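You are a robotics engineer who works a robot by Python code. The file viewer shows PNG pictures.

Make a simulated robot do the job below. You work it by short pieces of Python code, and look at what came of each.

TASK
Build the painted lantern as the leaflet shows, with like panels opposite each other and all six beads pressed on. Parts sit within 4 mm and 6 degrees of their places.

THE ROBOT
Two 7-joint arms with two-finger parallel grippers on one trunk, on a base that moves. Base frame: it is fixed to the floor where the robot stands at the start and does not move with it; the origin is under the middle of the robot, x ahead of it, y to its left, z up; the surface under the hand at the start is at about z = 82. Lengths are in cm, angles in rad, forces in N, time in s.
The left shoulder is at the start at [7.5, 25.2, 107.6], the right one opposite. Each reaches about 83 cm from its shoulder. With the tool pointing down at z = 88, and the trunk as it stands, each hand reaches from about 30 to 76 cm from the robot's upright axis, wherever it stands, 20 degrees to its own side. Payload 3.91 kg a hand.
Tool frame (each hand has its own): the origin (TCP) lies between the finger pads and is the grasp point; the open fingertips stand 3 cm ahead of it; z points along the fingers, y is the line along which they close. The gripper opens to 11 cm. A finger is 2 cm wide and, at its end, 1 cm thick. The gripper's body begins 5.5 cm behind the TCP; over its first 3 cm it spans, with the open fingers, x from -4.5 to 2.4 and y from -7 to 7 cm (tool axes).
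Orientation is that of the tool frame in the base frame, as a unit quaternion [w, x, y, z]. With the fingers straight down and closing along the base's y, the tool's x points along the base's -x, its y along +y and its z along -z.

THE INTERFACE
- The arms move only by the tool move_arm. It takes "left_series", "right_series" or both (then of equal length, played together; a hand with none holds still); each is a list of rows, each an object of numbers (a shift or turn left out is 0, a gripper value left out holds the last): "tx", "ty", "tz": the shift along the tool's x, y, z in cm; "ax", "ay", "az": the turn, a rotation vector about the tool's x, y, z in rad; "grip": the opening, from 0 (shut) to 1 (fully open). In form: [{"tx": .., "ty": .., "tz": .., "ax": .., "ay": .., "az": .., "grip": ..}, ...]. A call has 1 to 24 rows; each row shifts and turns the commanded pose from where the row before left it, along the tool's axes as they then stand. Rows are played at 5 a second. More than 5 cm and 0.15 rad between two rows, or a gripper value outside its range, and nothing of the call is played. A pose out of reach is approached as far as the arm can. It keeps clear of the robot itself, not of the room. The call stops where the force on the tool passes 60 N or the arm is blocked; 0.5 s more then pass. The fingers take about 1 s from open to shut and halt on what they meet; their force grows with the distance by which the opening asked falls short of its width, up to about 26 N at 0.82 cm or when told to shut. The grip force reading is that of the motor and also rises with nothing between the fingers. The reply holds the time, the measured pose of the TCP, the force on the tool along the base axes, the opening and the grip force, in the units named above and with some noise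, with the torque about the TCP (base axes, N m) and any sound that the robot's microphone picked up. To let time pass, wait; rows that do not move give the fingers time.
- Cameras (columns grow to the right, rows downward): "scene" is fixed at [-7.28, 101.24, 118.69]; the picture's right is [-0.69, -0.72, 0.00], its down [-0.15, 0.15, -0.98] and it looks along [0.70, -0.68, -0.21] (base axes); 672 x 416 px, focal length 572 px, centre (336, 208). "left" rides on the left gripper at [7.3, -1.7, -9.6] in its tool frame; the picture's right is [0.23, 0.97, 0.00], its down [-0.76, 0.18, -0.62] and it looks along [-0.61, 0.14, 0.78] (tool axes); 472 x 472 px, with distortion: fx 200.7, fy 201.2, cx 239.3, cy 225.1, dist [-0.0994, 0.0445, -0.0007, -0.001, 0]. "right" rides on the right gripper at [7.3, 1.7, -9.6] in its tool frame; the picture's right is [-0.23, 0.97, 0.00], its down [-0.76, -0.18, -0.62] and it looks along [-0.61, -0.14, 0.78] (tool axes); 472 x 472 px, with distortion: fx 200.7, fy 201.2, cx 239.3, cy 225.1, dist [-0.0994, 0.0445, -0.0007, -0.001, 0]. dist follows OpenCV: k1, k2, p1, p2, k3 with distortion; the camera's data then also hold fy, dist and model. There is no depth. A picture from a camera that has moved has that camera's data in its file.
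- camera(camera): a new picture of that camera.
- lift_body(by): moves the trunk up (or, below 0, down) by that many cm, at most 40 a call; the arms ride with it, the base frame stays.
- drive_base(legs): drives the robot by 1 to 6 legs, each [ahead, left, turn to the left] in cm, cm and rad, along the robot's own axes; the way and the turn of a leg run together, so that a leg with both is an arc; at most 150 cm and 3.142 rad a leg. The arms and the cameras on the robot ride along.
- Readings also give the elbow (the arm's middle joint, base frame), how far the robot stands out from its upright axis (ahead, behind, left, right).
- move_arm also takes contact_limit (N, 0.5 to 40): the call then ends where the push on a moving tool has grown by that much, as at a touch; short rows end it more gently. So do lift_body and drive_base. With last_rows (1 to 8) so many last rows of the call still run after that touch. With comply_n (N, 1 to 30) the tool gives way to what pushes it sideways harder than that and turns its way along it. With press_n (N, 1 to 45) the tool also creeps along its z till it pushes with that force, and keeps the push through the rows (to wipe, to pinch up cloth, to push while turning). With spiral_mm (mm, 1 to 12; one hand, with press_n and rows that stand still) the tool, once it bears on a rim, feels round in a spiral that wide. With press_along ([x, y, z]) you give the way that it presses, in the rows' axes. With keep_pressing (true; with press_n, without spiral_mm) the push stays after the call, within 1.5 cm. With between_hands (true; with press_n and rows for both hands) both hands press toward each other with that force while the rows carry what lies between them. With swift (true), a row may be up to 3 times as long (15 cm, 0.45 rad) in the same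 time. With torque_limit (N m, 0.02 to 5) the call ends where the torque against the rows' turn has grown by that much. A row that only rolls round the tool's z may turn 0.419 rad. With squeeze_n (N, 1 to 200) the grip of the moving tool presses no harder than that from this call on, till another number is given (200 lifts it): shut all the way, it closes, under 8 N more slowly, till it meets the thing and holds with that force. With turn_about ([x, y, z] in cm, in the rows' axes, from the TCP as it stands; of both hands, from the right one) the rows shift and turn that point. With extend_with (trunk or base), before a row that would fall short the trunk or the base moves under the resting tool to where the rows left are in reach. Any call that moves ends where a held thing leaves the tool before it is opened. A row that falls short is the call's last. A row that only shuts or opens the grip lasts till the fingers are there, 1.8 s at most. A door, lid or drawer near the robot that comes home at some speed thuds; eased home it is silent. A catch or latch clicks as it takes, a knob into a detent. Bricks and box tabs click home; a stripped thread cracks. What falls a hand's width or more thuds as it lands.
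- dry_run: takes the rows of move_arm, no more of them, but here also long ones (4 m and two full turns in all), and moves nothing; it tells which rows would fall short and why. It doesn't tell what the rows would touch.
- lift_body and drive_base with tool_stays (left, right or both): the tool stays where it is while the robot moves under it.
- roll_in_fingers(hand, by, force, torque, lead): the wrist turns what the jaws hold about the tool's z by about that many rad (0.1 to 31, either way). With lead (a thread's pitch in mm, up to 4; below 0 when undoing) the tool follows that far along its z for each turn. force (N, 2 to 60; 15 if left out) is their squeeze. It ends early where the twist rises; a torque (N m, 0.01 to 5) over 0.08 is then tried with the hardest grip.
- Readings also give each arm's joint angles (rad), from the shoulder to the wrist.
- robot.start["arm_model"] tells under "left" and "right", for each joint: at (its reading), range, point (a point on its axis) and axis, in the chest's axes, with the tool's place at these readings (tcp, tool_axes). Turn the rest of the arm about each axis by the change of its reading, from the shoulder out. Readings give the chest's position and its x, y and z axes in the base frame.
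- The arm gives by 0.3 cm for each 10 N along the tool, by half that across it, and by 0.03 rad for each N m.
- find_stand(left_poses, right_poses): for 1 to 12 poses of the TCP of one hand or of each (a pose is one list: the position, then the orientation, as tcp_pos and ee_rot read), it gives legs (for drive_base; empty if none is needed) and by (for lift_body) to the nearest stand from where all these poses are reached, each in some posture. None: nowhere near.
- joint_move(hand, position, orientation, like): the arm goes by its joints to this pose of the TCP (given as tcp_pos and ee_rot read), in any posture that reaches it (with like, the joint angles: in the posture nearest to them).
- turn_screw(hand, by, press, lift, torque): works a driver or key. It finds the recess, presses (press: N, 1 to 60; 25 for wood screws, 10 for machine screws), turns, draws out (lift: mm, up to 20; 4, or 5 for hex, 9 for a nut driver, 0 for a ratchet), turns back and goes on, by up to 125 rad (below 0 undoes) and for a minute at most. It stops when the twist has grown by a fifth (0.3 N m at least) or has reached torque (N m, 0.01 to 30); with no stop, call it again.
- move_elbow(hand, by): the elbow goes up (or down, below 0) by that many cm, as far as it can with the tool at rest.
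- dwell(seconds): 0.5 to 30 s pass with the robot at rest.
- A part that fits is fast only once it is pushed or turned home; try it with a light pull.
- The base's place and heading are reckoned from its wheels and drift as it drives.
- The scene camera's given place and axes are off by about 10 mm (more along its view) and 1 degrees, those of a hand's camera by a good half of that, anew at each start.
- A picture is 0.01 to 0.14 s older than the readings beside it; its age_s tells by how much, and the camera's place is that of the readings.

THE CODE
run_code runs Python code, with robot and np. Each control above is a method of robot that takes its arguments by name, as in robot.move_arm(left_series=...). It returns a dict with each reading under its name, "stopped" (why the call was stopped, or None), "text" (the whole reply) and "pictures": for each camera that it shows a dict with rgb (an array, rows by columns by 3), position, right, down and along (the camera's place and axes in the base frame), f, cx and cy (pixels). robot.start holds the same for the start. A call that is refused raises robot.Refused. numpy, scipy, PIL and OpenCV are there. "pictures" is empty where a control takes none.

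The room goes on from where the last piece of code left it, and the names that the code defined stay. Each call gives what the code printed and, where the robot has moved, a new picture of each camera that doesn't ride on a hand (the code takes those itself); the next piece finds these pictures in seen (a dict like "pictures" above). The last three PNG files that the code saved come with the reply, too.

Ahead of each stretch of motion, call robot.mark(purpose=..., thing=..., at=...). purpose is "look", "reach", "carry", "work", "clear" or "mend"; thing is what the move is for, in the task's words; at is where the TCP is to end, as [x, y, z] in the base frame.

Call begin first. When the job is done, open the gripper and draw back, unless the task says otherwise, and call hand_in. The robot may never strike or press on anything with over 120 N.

Request:
begin()

```text
The code runs in /workdir/runs/start0.
t: 0.0
left_tcp_pos: [47.35, 26.37, 117.5]
left_ee_rot: [0.001, 0.0, 1.0, -0.001]
left_wrist_force: [0.2, 0.7, 0.1]
left_ft_torque: [0.0, 0.0, 0.01]
left_gripper_width: 11.0
left_grip_force: 0.1
left_joint angles: [2.712, 0.778, -1.524, 1.587, -1.107, 2.011, -2.217]
left_elbow: [28.8, 46.27, 122.44]
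right_tcp_pos: [42.56, -7.28, 115.63]
right_ee_rot: [0.0, 0.001, 1.0, 0.001]
right_wrist_force: [-0.5, 0.0, -0.5]
right_ft_torque: [-0.03, 0.01, -0.01]
right_gripper_width: 11.01
right_grip_force: 0.1
right_joint angles: [2.492, 0.356, -1.199, 1.656, -1.138, 2.011, -1.674]
right_elbow: [37.18, -34.04, 120.33]
trunk travel left (down, up): [-34.0, 17.4]
robot x, y, heading: [0.14, 0.46, -0.003]
stands out: [52.5, 30.8, 53.4, 41.3]
chest position: [5.83, -0.04, 108.69]
chest axes: [[0.8538, 0.0, -0.5206], [0.0, 1.0, 0.0], [0.5206, 0.0, 0.8538]]
at 0 s; pictures: scene
```

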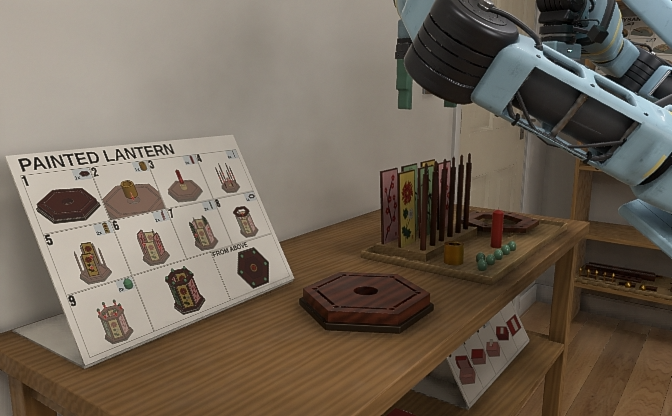

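```python
from PIL import Image
import cv2, json
print(robot.start.keys())
print(robot.start['arm_model'])
P={}
for c in ['scene','left','right']:
    r=robot.camera(camera=c)
    P[c]=r['pictures'][c]
    print(c,{k:v for k,v in P[c].items() if k!='rgb'})
def save(a,name,s=1,box=None):
    im=Image.fromarray(np.asarray(a).astype('uint8'))
    if box: im=im.crop(box)
    if s!=1: im=im.resize((int(im.width*s),int(im.height*s)),Image.LANCZOS)
    im.save(name)
save(P['scene']['rgb'],'s.png',2.5)
save(P['left']['rgb'],'l.png',2)
save(P['right']['rgb'],'r.png',2)
```

```text
dict_keys(['stopped', 'text', 't', 'left_tcp_pos', 'left_ee_rot', 'left_wrist_force', 'left_ft_torque', 'left_gripper_width', 'left_grip_force', 'left_joint angles', 'left_elbow', 'right_tcp_pos', 'right_ee_rot', 'right_wrist_force', 'right_ft_torque', 'right_gripper_width', 'right_grip_force', 'right_joint angles', 'right_elbow', 'trunk travel left (down, up)', 'robot x, y, heading', 'stands out', 'chest position', 'chest axes', 'pictures', 'arm_model'])
{'left': {'at': [2.71242, 0.77842, -1.5235, 1.5872, -1.10619, 2.00992, -2.21692], 'range': [[-1.15192, 2.96706], [-0.40143, 2.56563], [-2.56563, 2.56563], [0.03491, 2.51327], [-2.86234, 2.86234], [-2.00713, 2.00713], [-3.00197, 3.00197]], 'point': [[2.0, 18.2, 0.0], [2.0, 25.2, 0.0], [4.96, 32.21, 6.46], [12.61, 46.43, 23.52], [15.91, 41.4, 31.85], [21.0, 26.31, 45.36], [23.87, 26.31, 40.67]], 'axis': [[0.0, -1.0, 0.0], [-0.9093, 0.0, 0.4161], [-0.2963, -0.7022, -0.6475], [0.9221, -0.0336, -0.3855], [-0.244, 0.7226, -0.6468], [0.6817, 0.6022, 0.4156], [-0.5206, 0.0, 0.8538]], 'slides': [False, False, False, False, False, False, False], 'tcp': [30.9, 26.31, 29.14], 'tool_axes': [[-0.8538, 0.0, -0.5206], [0.0, 1.0, 0.0], [0.5206, 0.0, -0.8538]]}, 'right':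 {'at': [2.49198, 0.35552, -1.19887, 1.65597, -1.13778, 2.00992, -1.67377], 'range': [[-1.15192, 2.96706], [-0.40143, 2.56563], [-2.56563, 2.56563], [0.03491, 2.51327], [-2.86234, 2.86234], [-2.00713, 2.00713], [-3.00197, 3.00197]], 'point': [[2.0, -18.2, 0.0], [2.0, -25.2, 0.0], [7.66, -28.68, 7.45], [20.59, -34.17, 26.28], [20.88, -26.14, 32.69], [17.93, -7.34, 41.32], [20.79, -7.34, 36.62]], 'axis': [[0.0, -1.0, 0.0], [0.7963, 0.0, -0.6049], [0.5671, -0.3481, 0.7465], [-0.8184, -0.3407, 0.4628], [-0.1411, 0.8998, 0.4129], [-0.8491, 0.1045, -0.5179], [0.5208, 0.0009, -0.8537]], 'slides': [False, False, False, False, False, False, False], 'tcp': [27.82, -7.32, 25.1], 'tool_axes': [[-0.8537, 0.0018, -0.5208], [0.0011, 1.0, 0.0017], [0.5208, 0.0009, -0.8537]]}}
scene {'position': array([ -7.28, 101.24, 118.69]), 'right': array([-0.6946, -0.7194,  0.    ]), 'down': array([-0.1506,  0.1454, -0.9779]), 'along': array([ 0.7035, -0.6792, -0.2093]), 'f': 571.5, 'cx': 336.0, 'cy': 208.0, 'age_s': 0.035}
left {'position': array([ 40.  ,  24.54, 127.18]), 'right': array([-2.266e-01,  9.739e-01, -8.000e-04]), 'down': array([0.761 , 0.1776, 0.6239]), 'along': array([ 0.6078,  0.1408, -0.7815]), 'f': 200.7, 'cx': 239.3, 'cy': 225.1, 'fy': 201.2, 'dist': array([-0.0994,  0.0445, -0.0007, -0.001 ,  0.    ]), 'model': 'radial', 'age_s': 0.048}
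right {'position': array([ 35.38,  -5.77, 125.3 ]), 'right': array([0.2292, 0.9734, 0.0011]), 'down': array([ 0.7608, -0.1798,  0.6235]), 'along': array([ 0.6072, -0.1421, -0.7817]), 'f': 200.7, 'cx': 239.3, 'cy': 225.1, 'fy': 201.2, 'dist': array([-0.0994,  0.0445, -0.0007, -0.001 ,  0.    ]), 'model': 'radial', 'age_s': 0.034}
at 0 s; pictures: s.png, l.png, r.png
```

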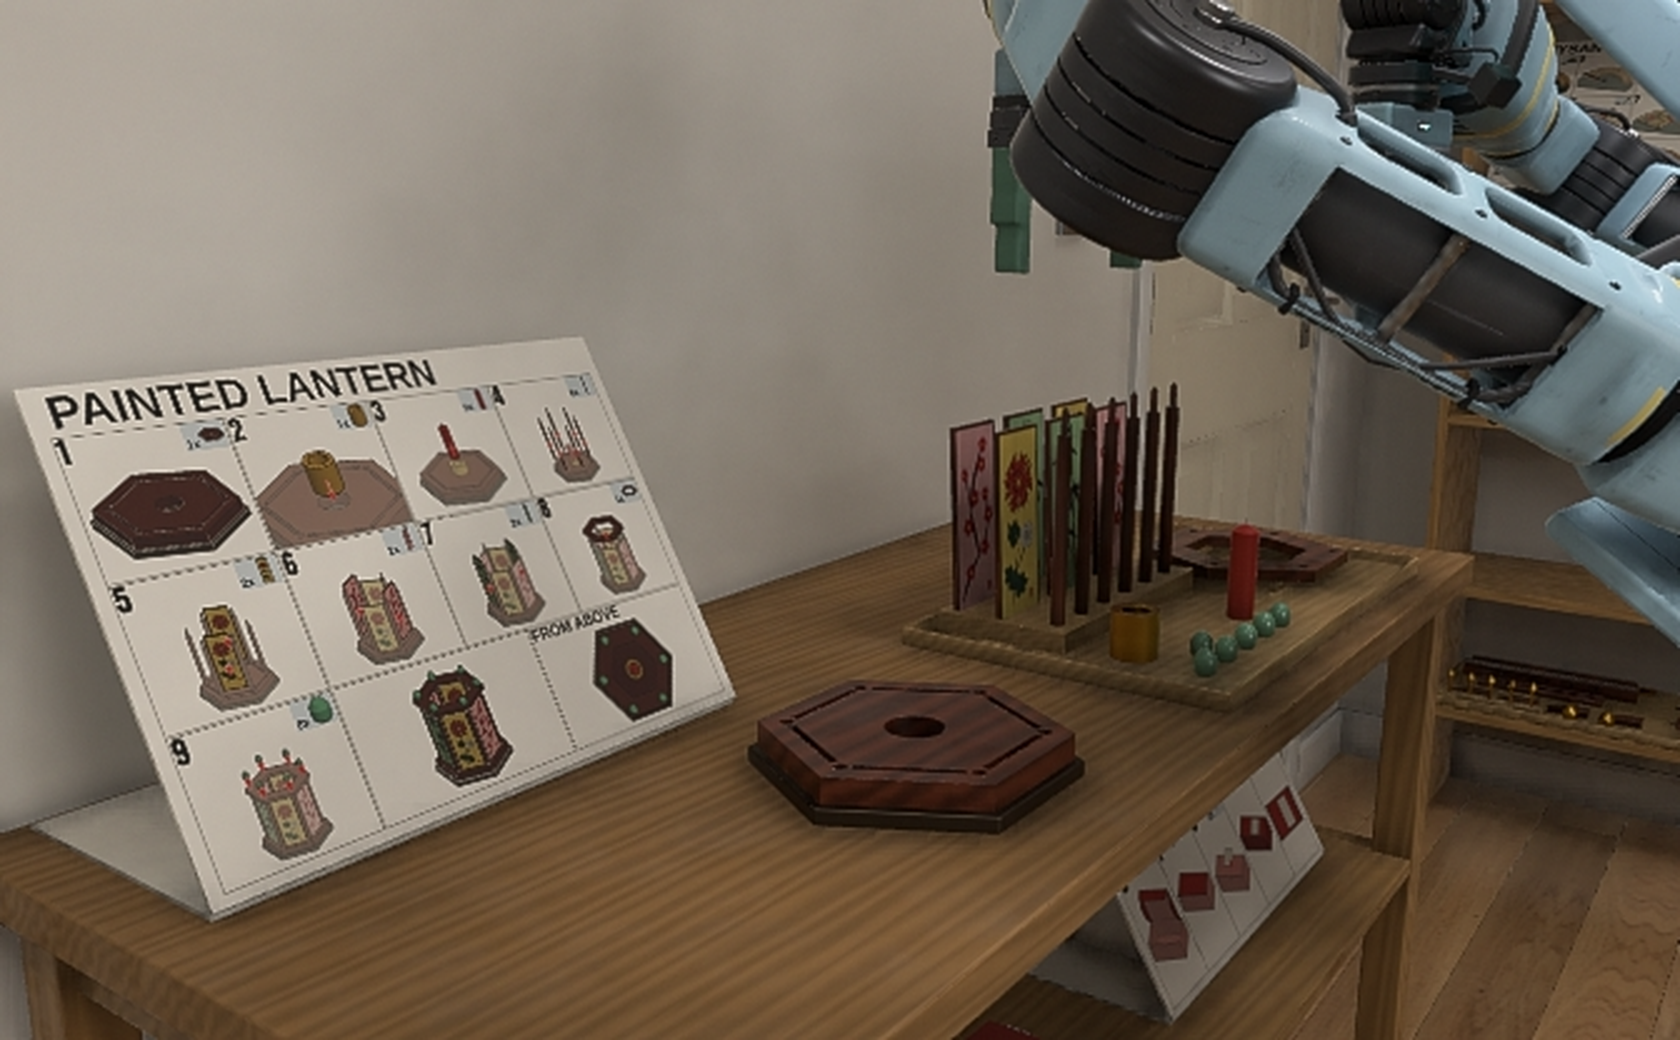

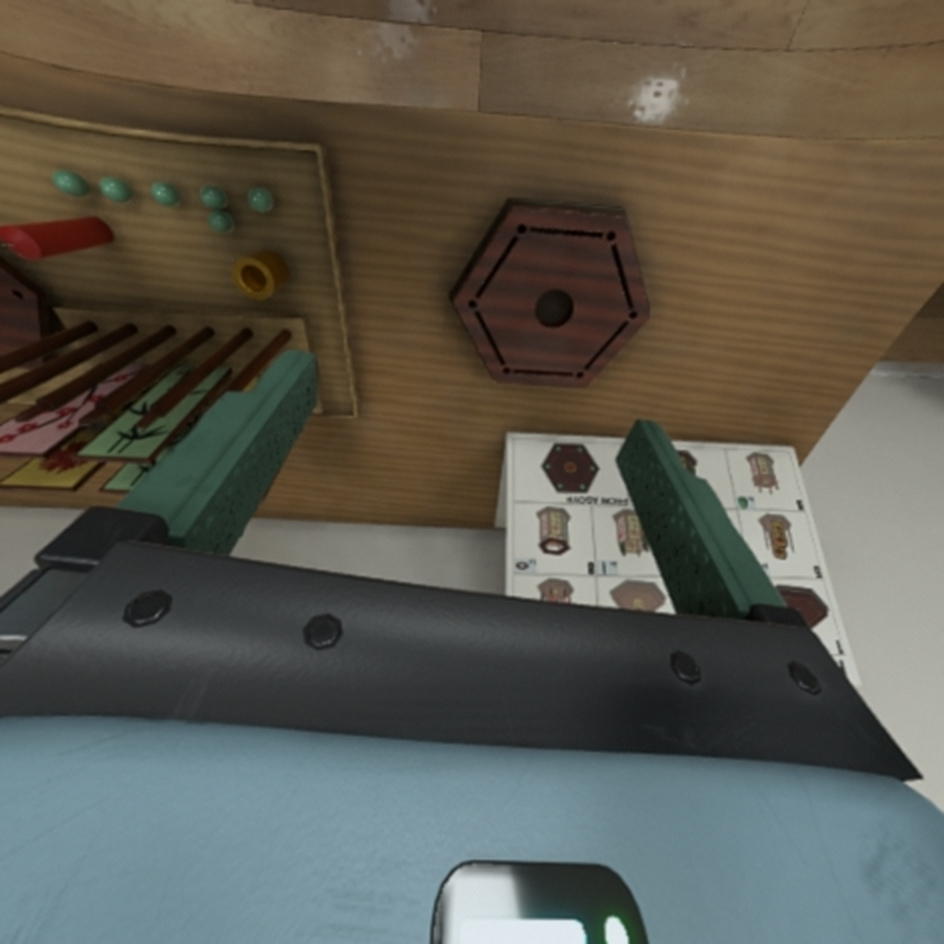

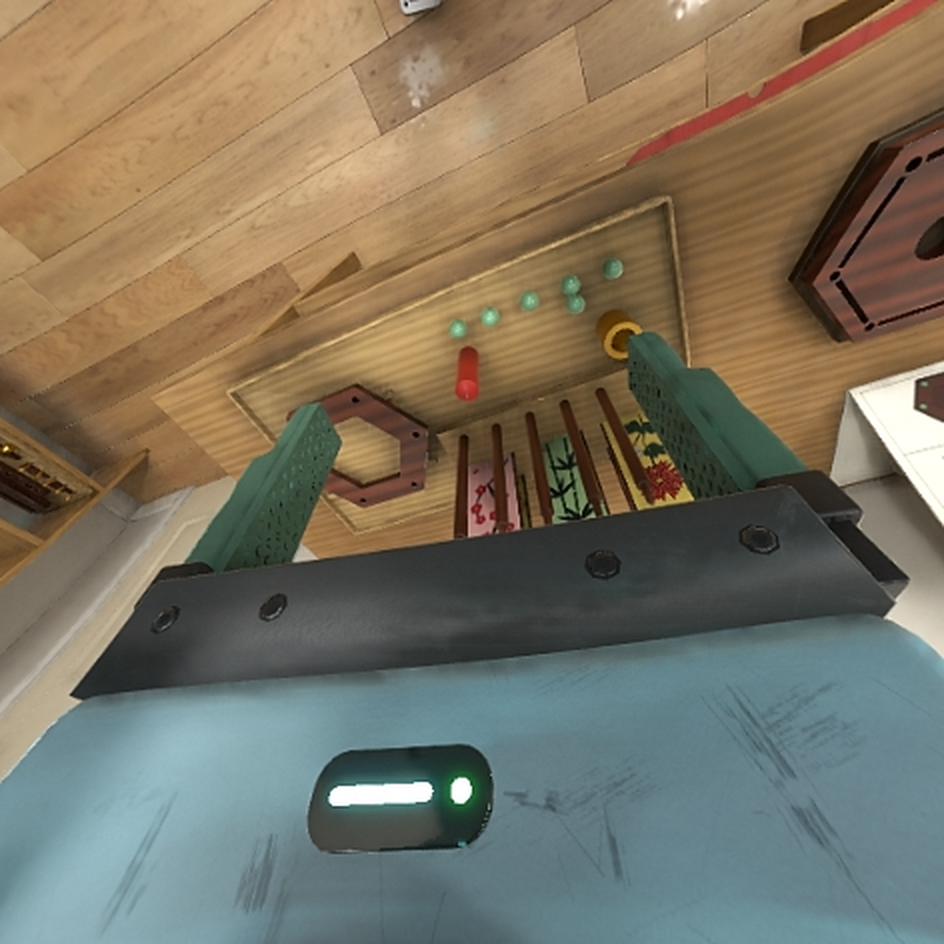

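```python
def shot(c,n=4):
    ims=[];ps=[]
    for i in range(n):
        r=robot.camera(camera=c); p=r['pictures'][c]; ims.append(p['rgb'].astype(float)); ps.append(p)
    q=dict(p); q['rgb']=np.mean(ims,0)
    for k in ['position','right','down','along']:
        q[k]=np.mean([p[k] for p in ps],0)
    q['r']={k:v for k,v in r.items() if k!='pictures'}
    q['name']=c
    return q
S0=shot('scene',12)
L0=shot('left',8); R0=shot('right',8)
print(S0['r'])
save(S0['rgb'],'a.png',8,(0,135,150,275))
save(S0['rgb'],'b.png',8,(140,135,300,300))
save(S0['rgb'],'c.png',8,(40,230,220,370))
```

```text
{'stopped': None, 'text': 'taken', 'taken': ''}
at 0 s; pictures: a.png, b.png, c.png
```

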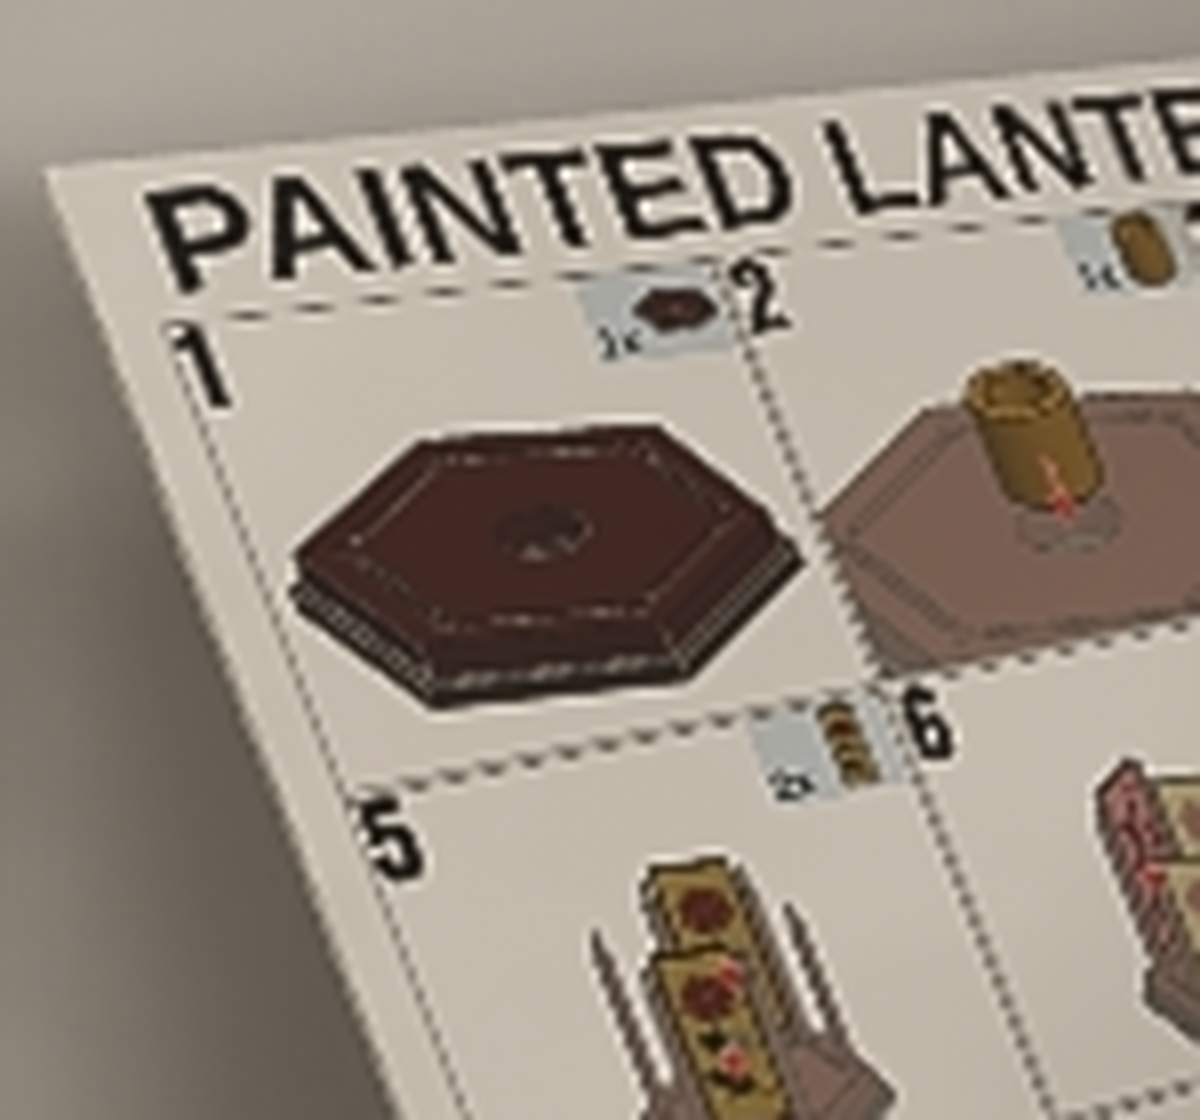

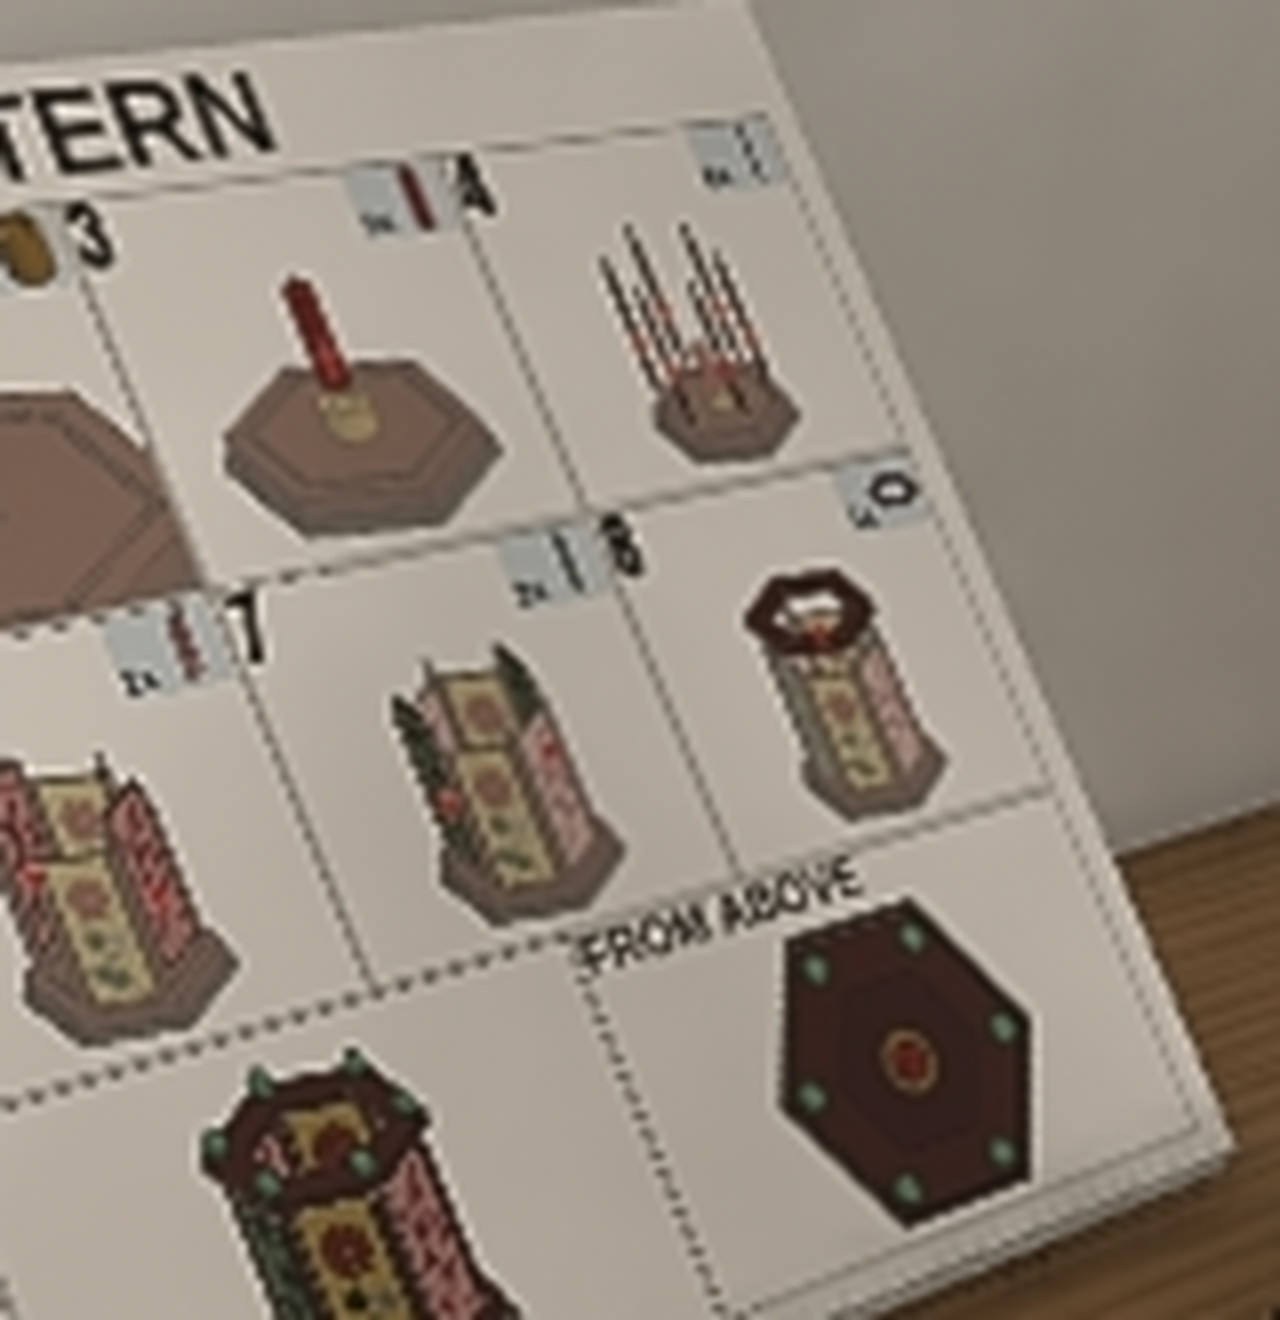

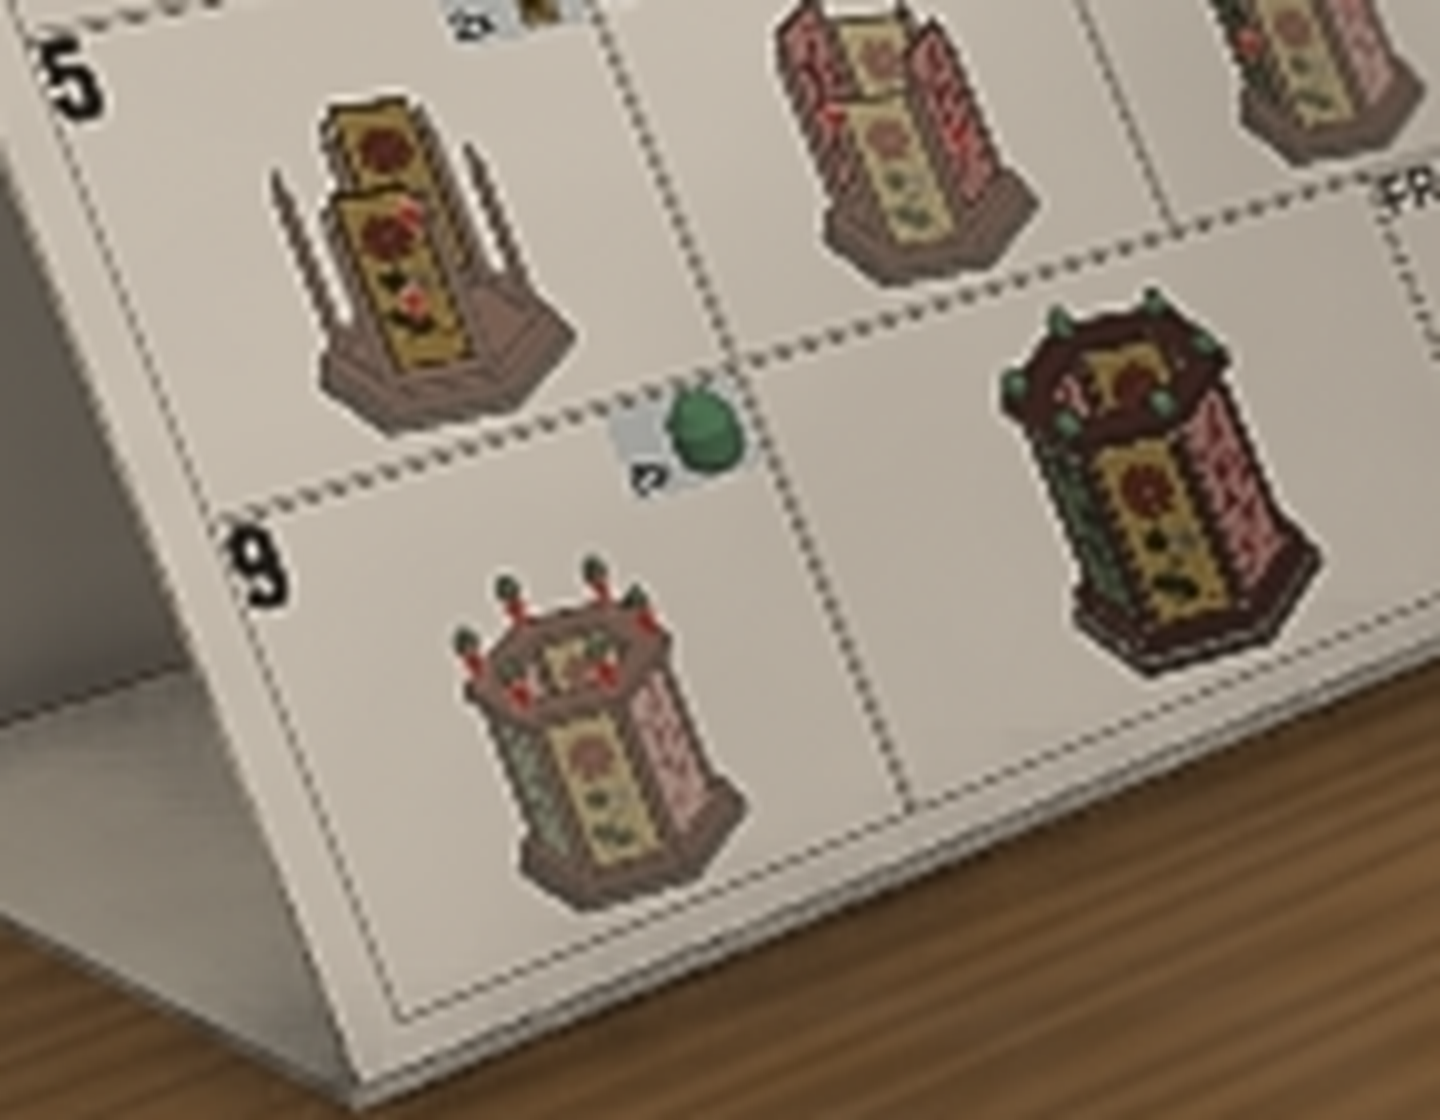

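```python
save(S0['rgb'],'a.png',7,(355,140,575,295))
save(S0['rgb'],'b.png',9,(290,260,445,345))
save(R0['rgb'],'c.png',6,(105,90,355,280))
```

```text
at 0 s; pictures: a.png, b.png, c.png
```

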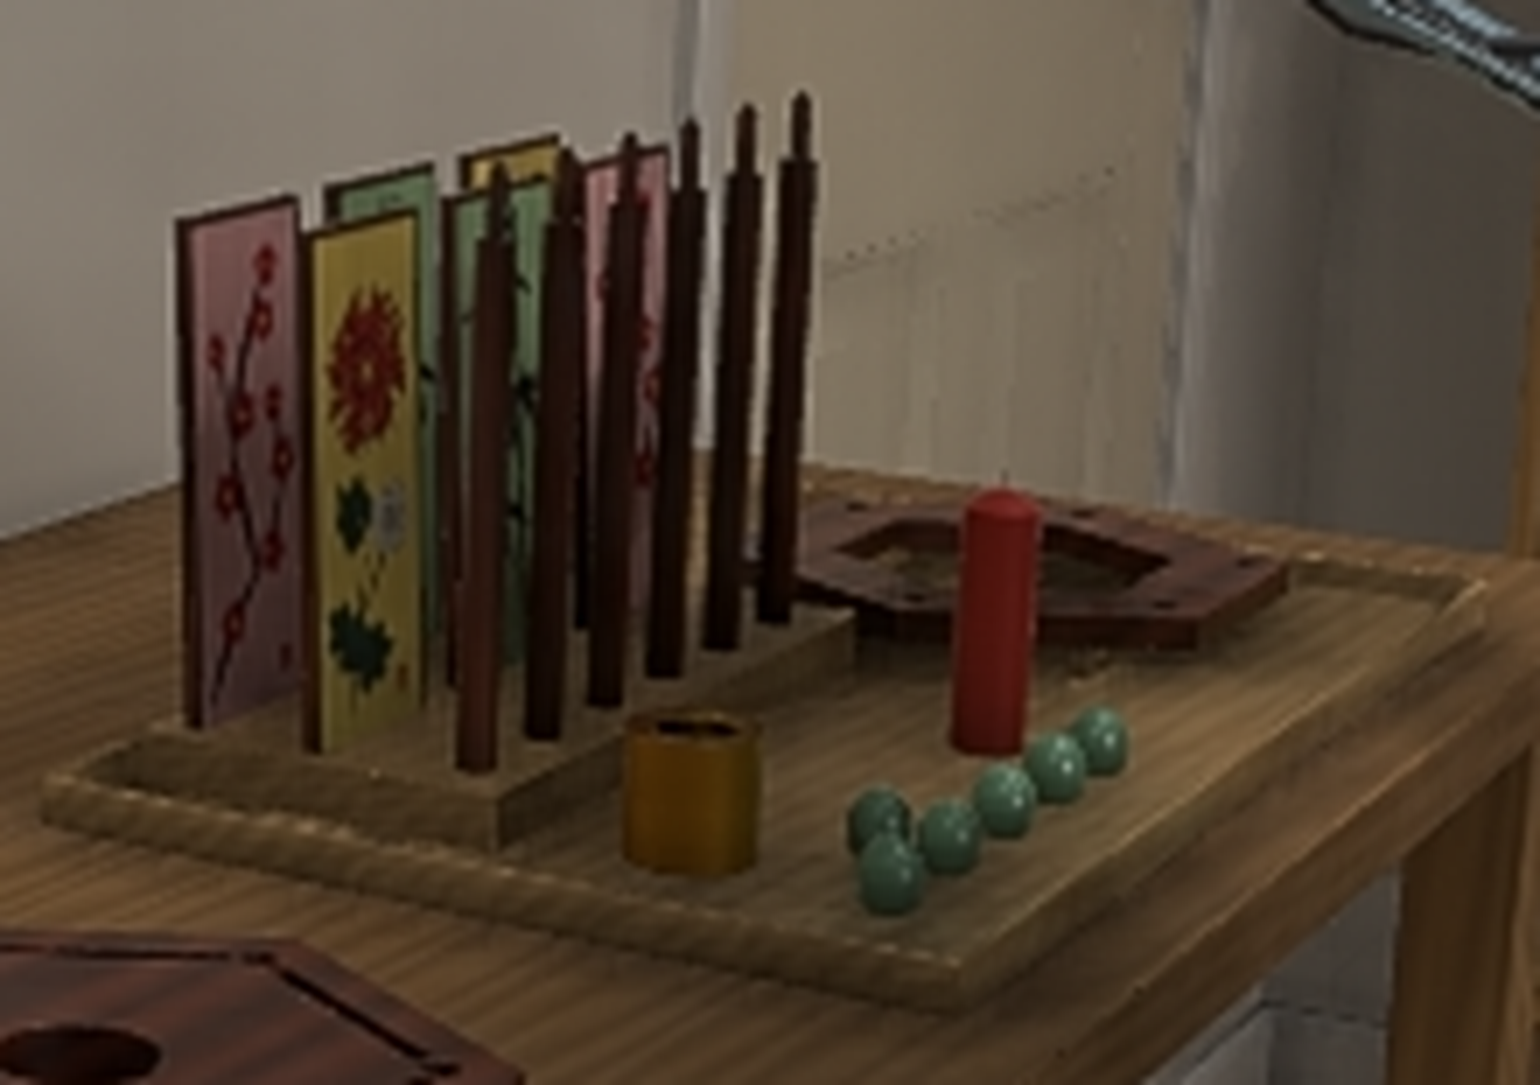

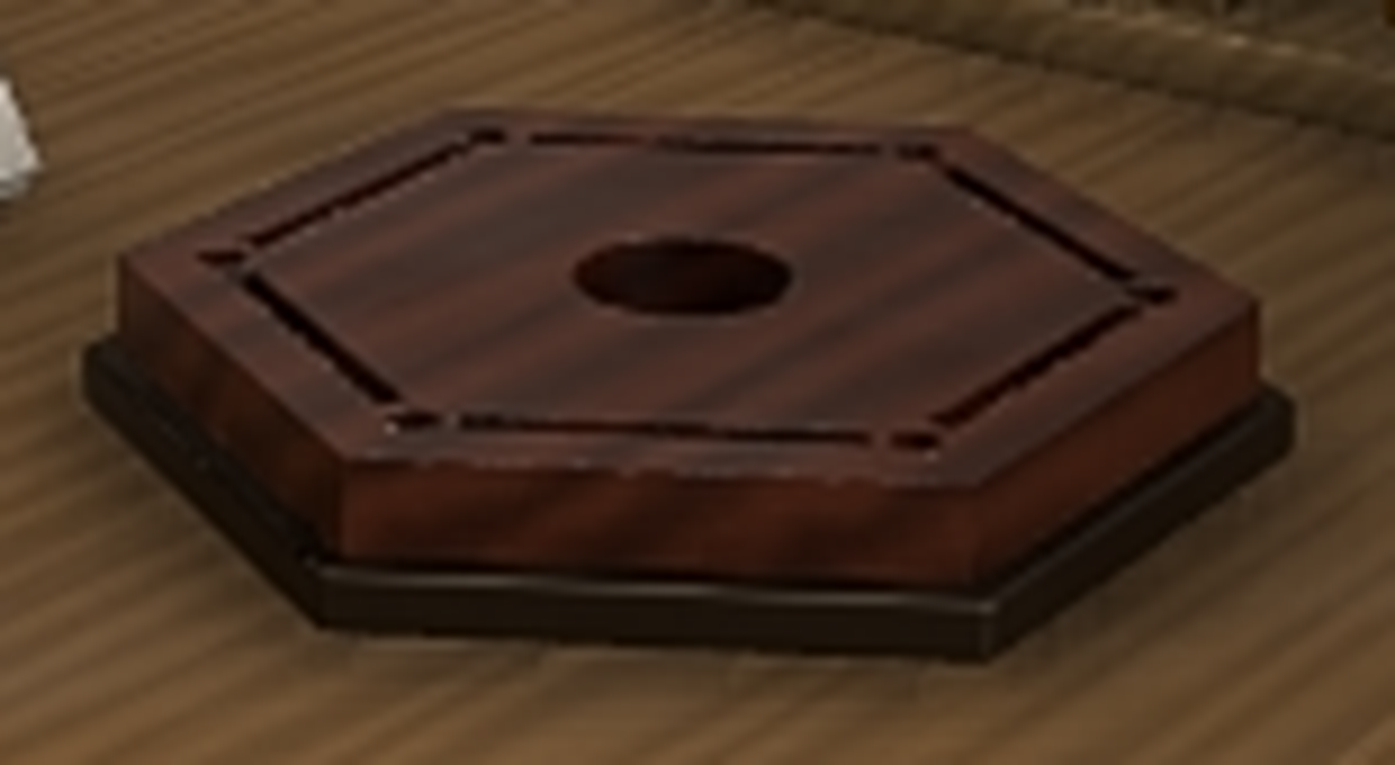

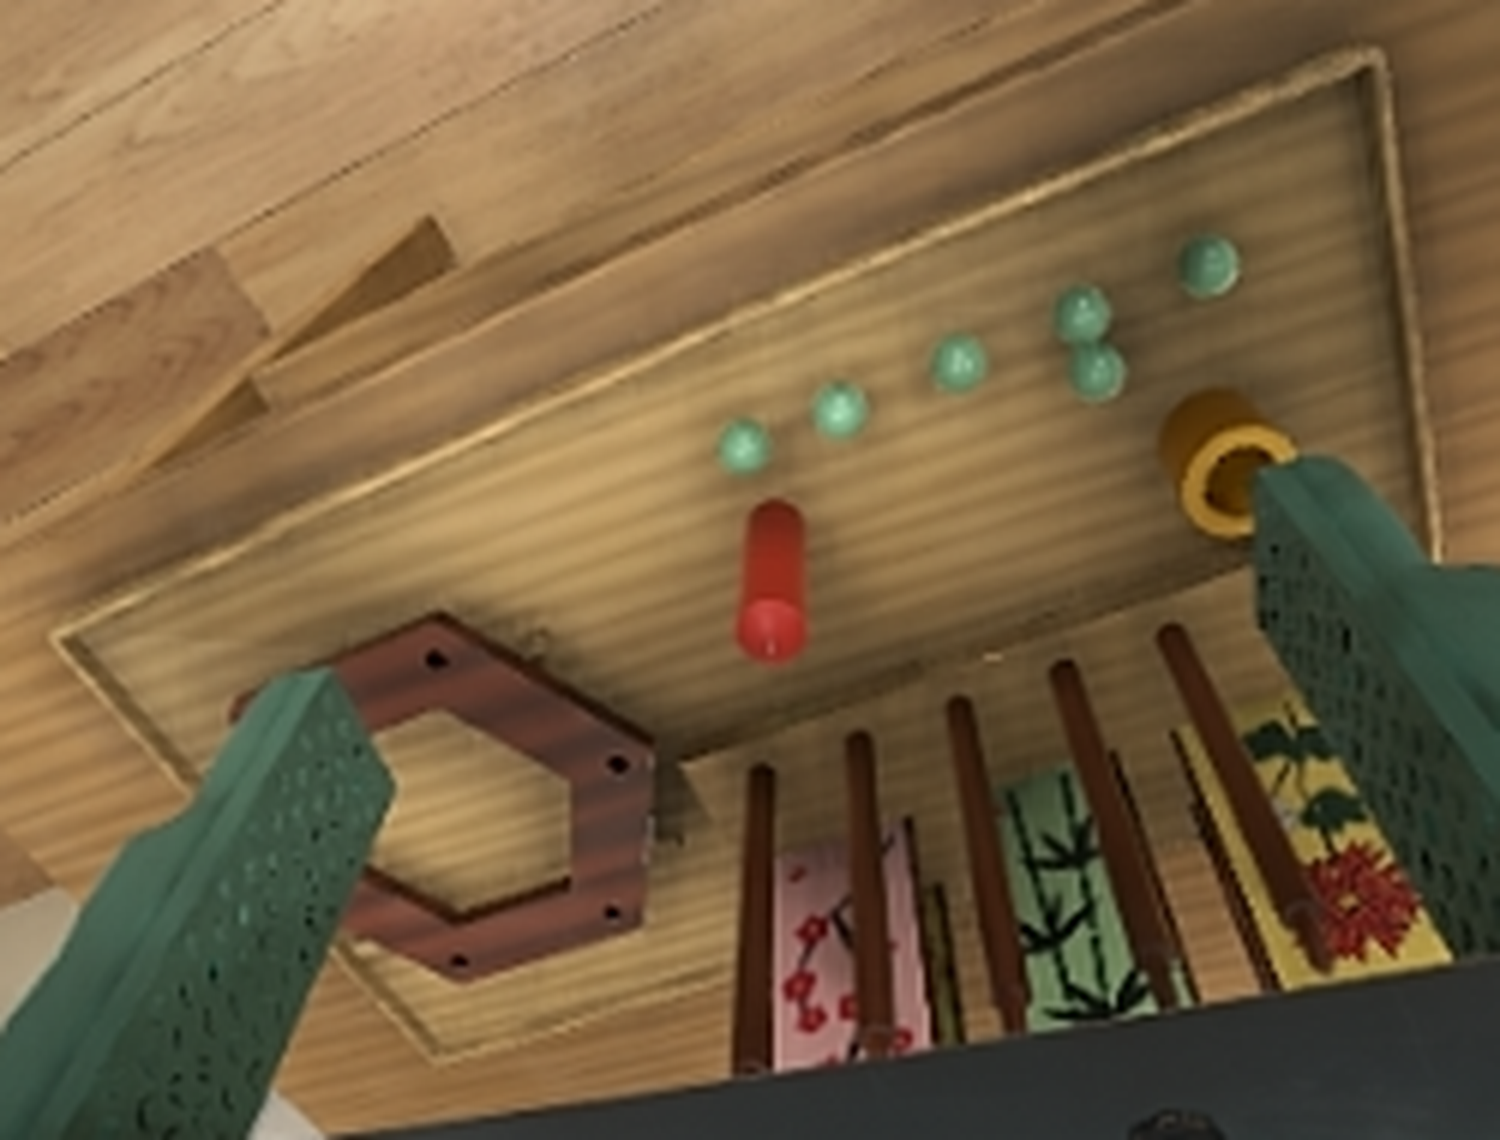

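```python
save(L0['rgb'],'d.png',10,(215,90,335,200))
save(L0['rgb'],'e.png',7,(0,50,190,260))
save(R0['rgb'],'f.png',10,(385,45,472,180))
```

```text
at 0 s; pictures: d.png, e.png, f.png
```

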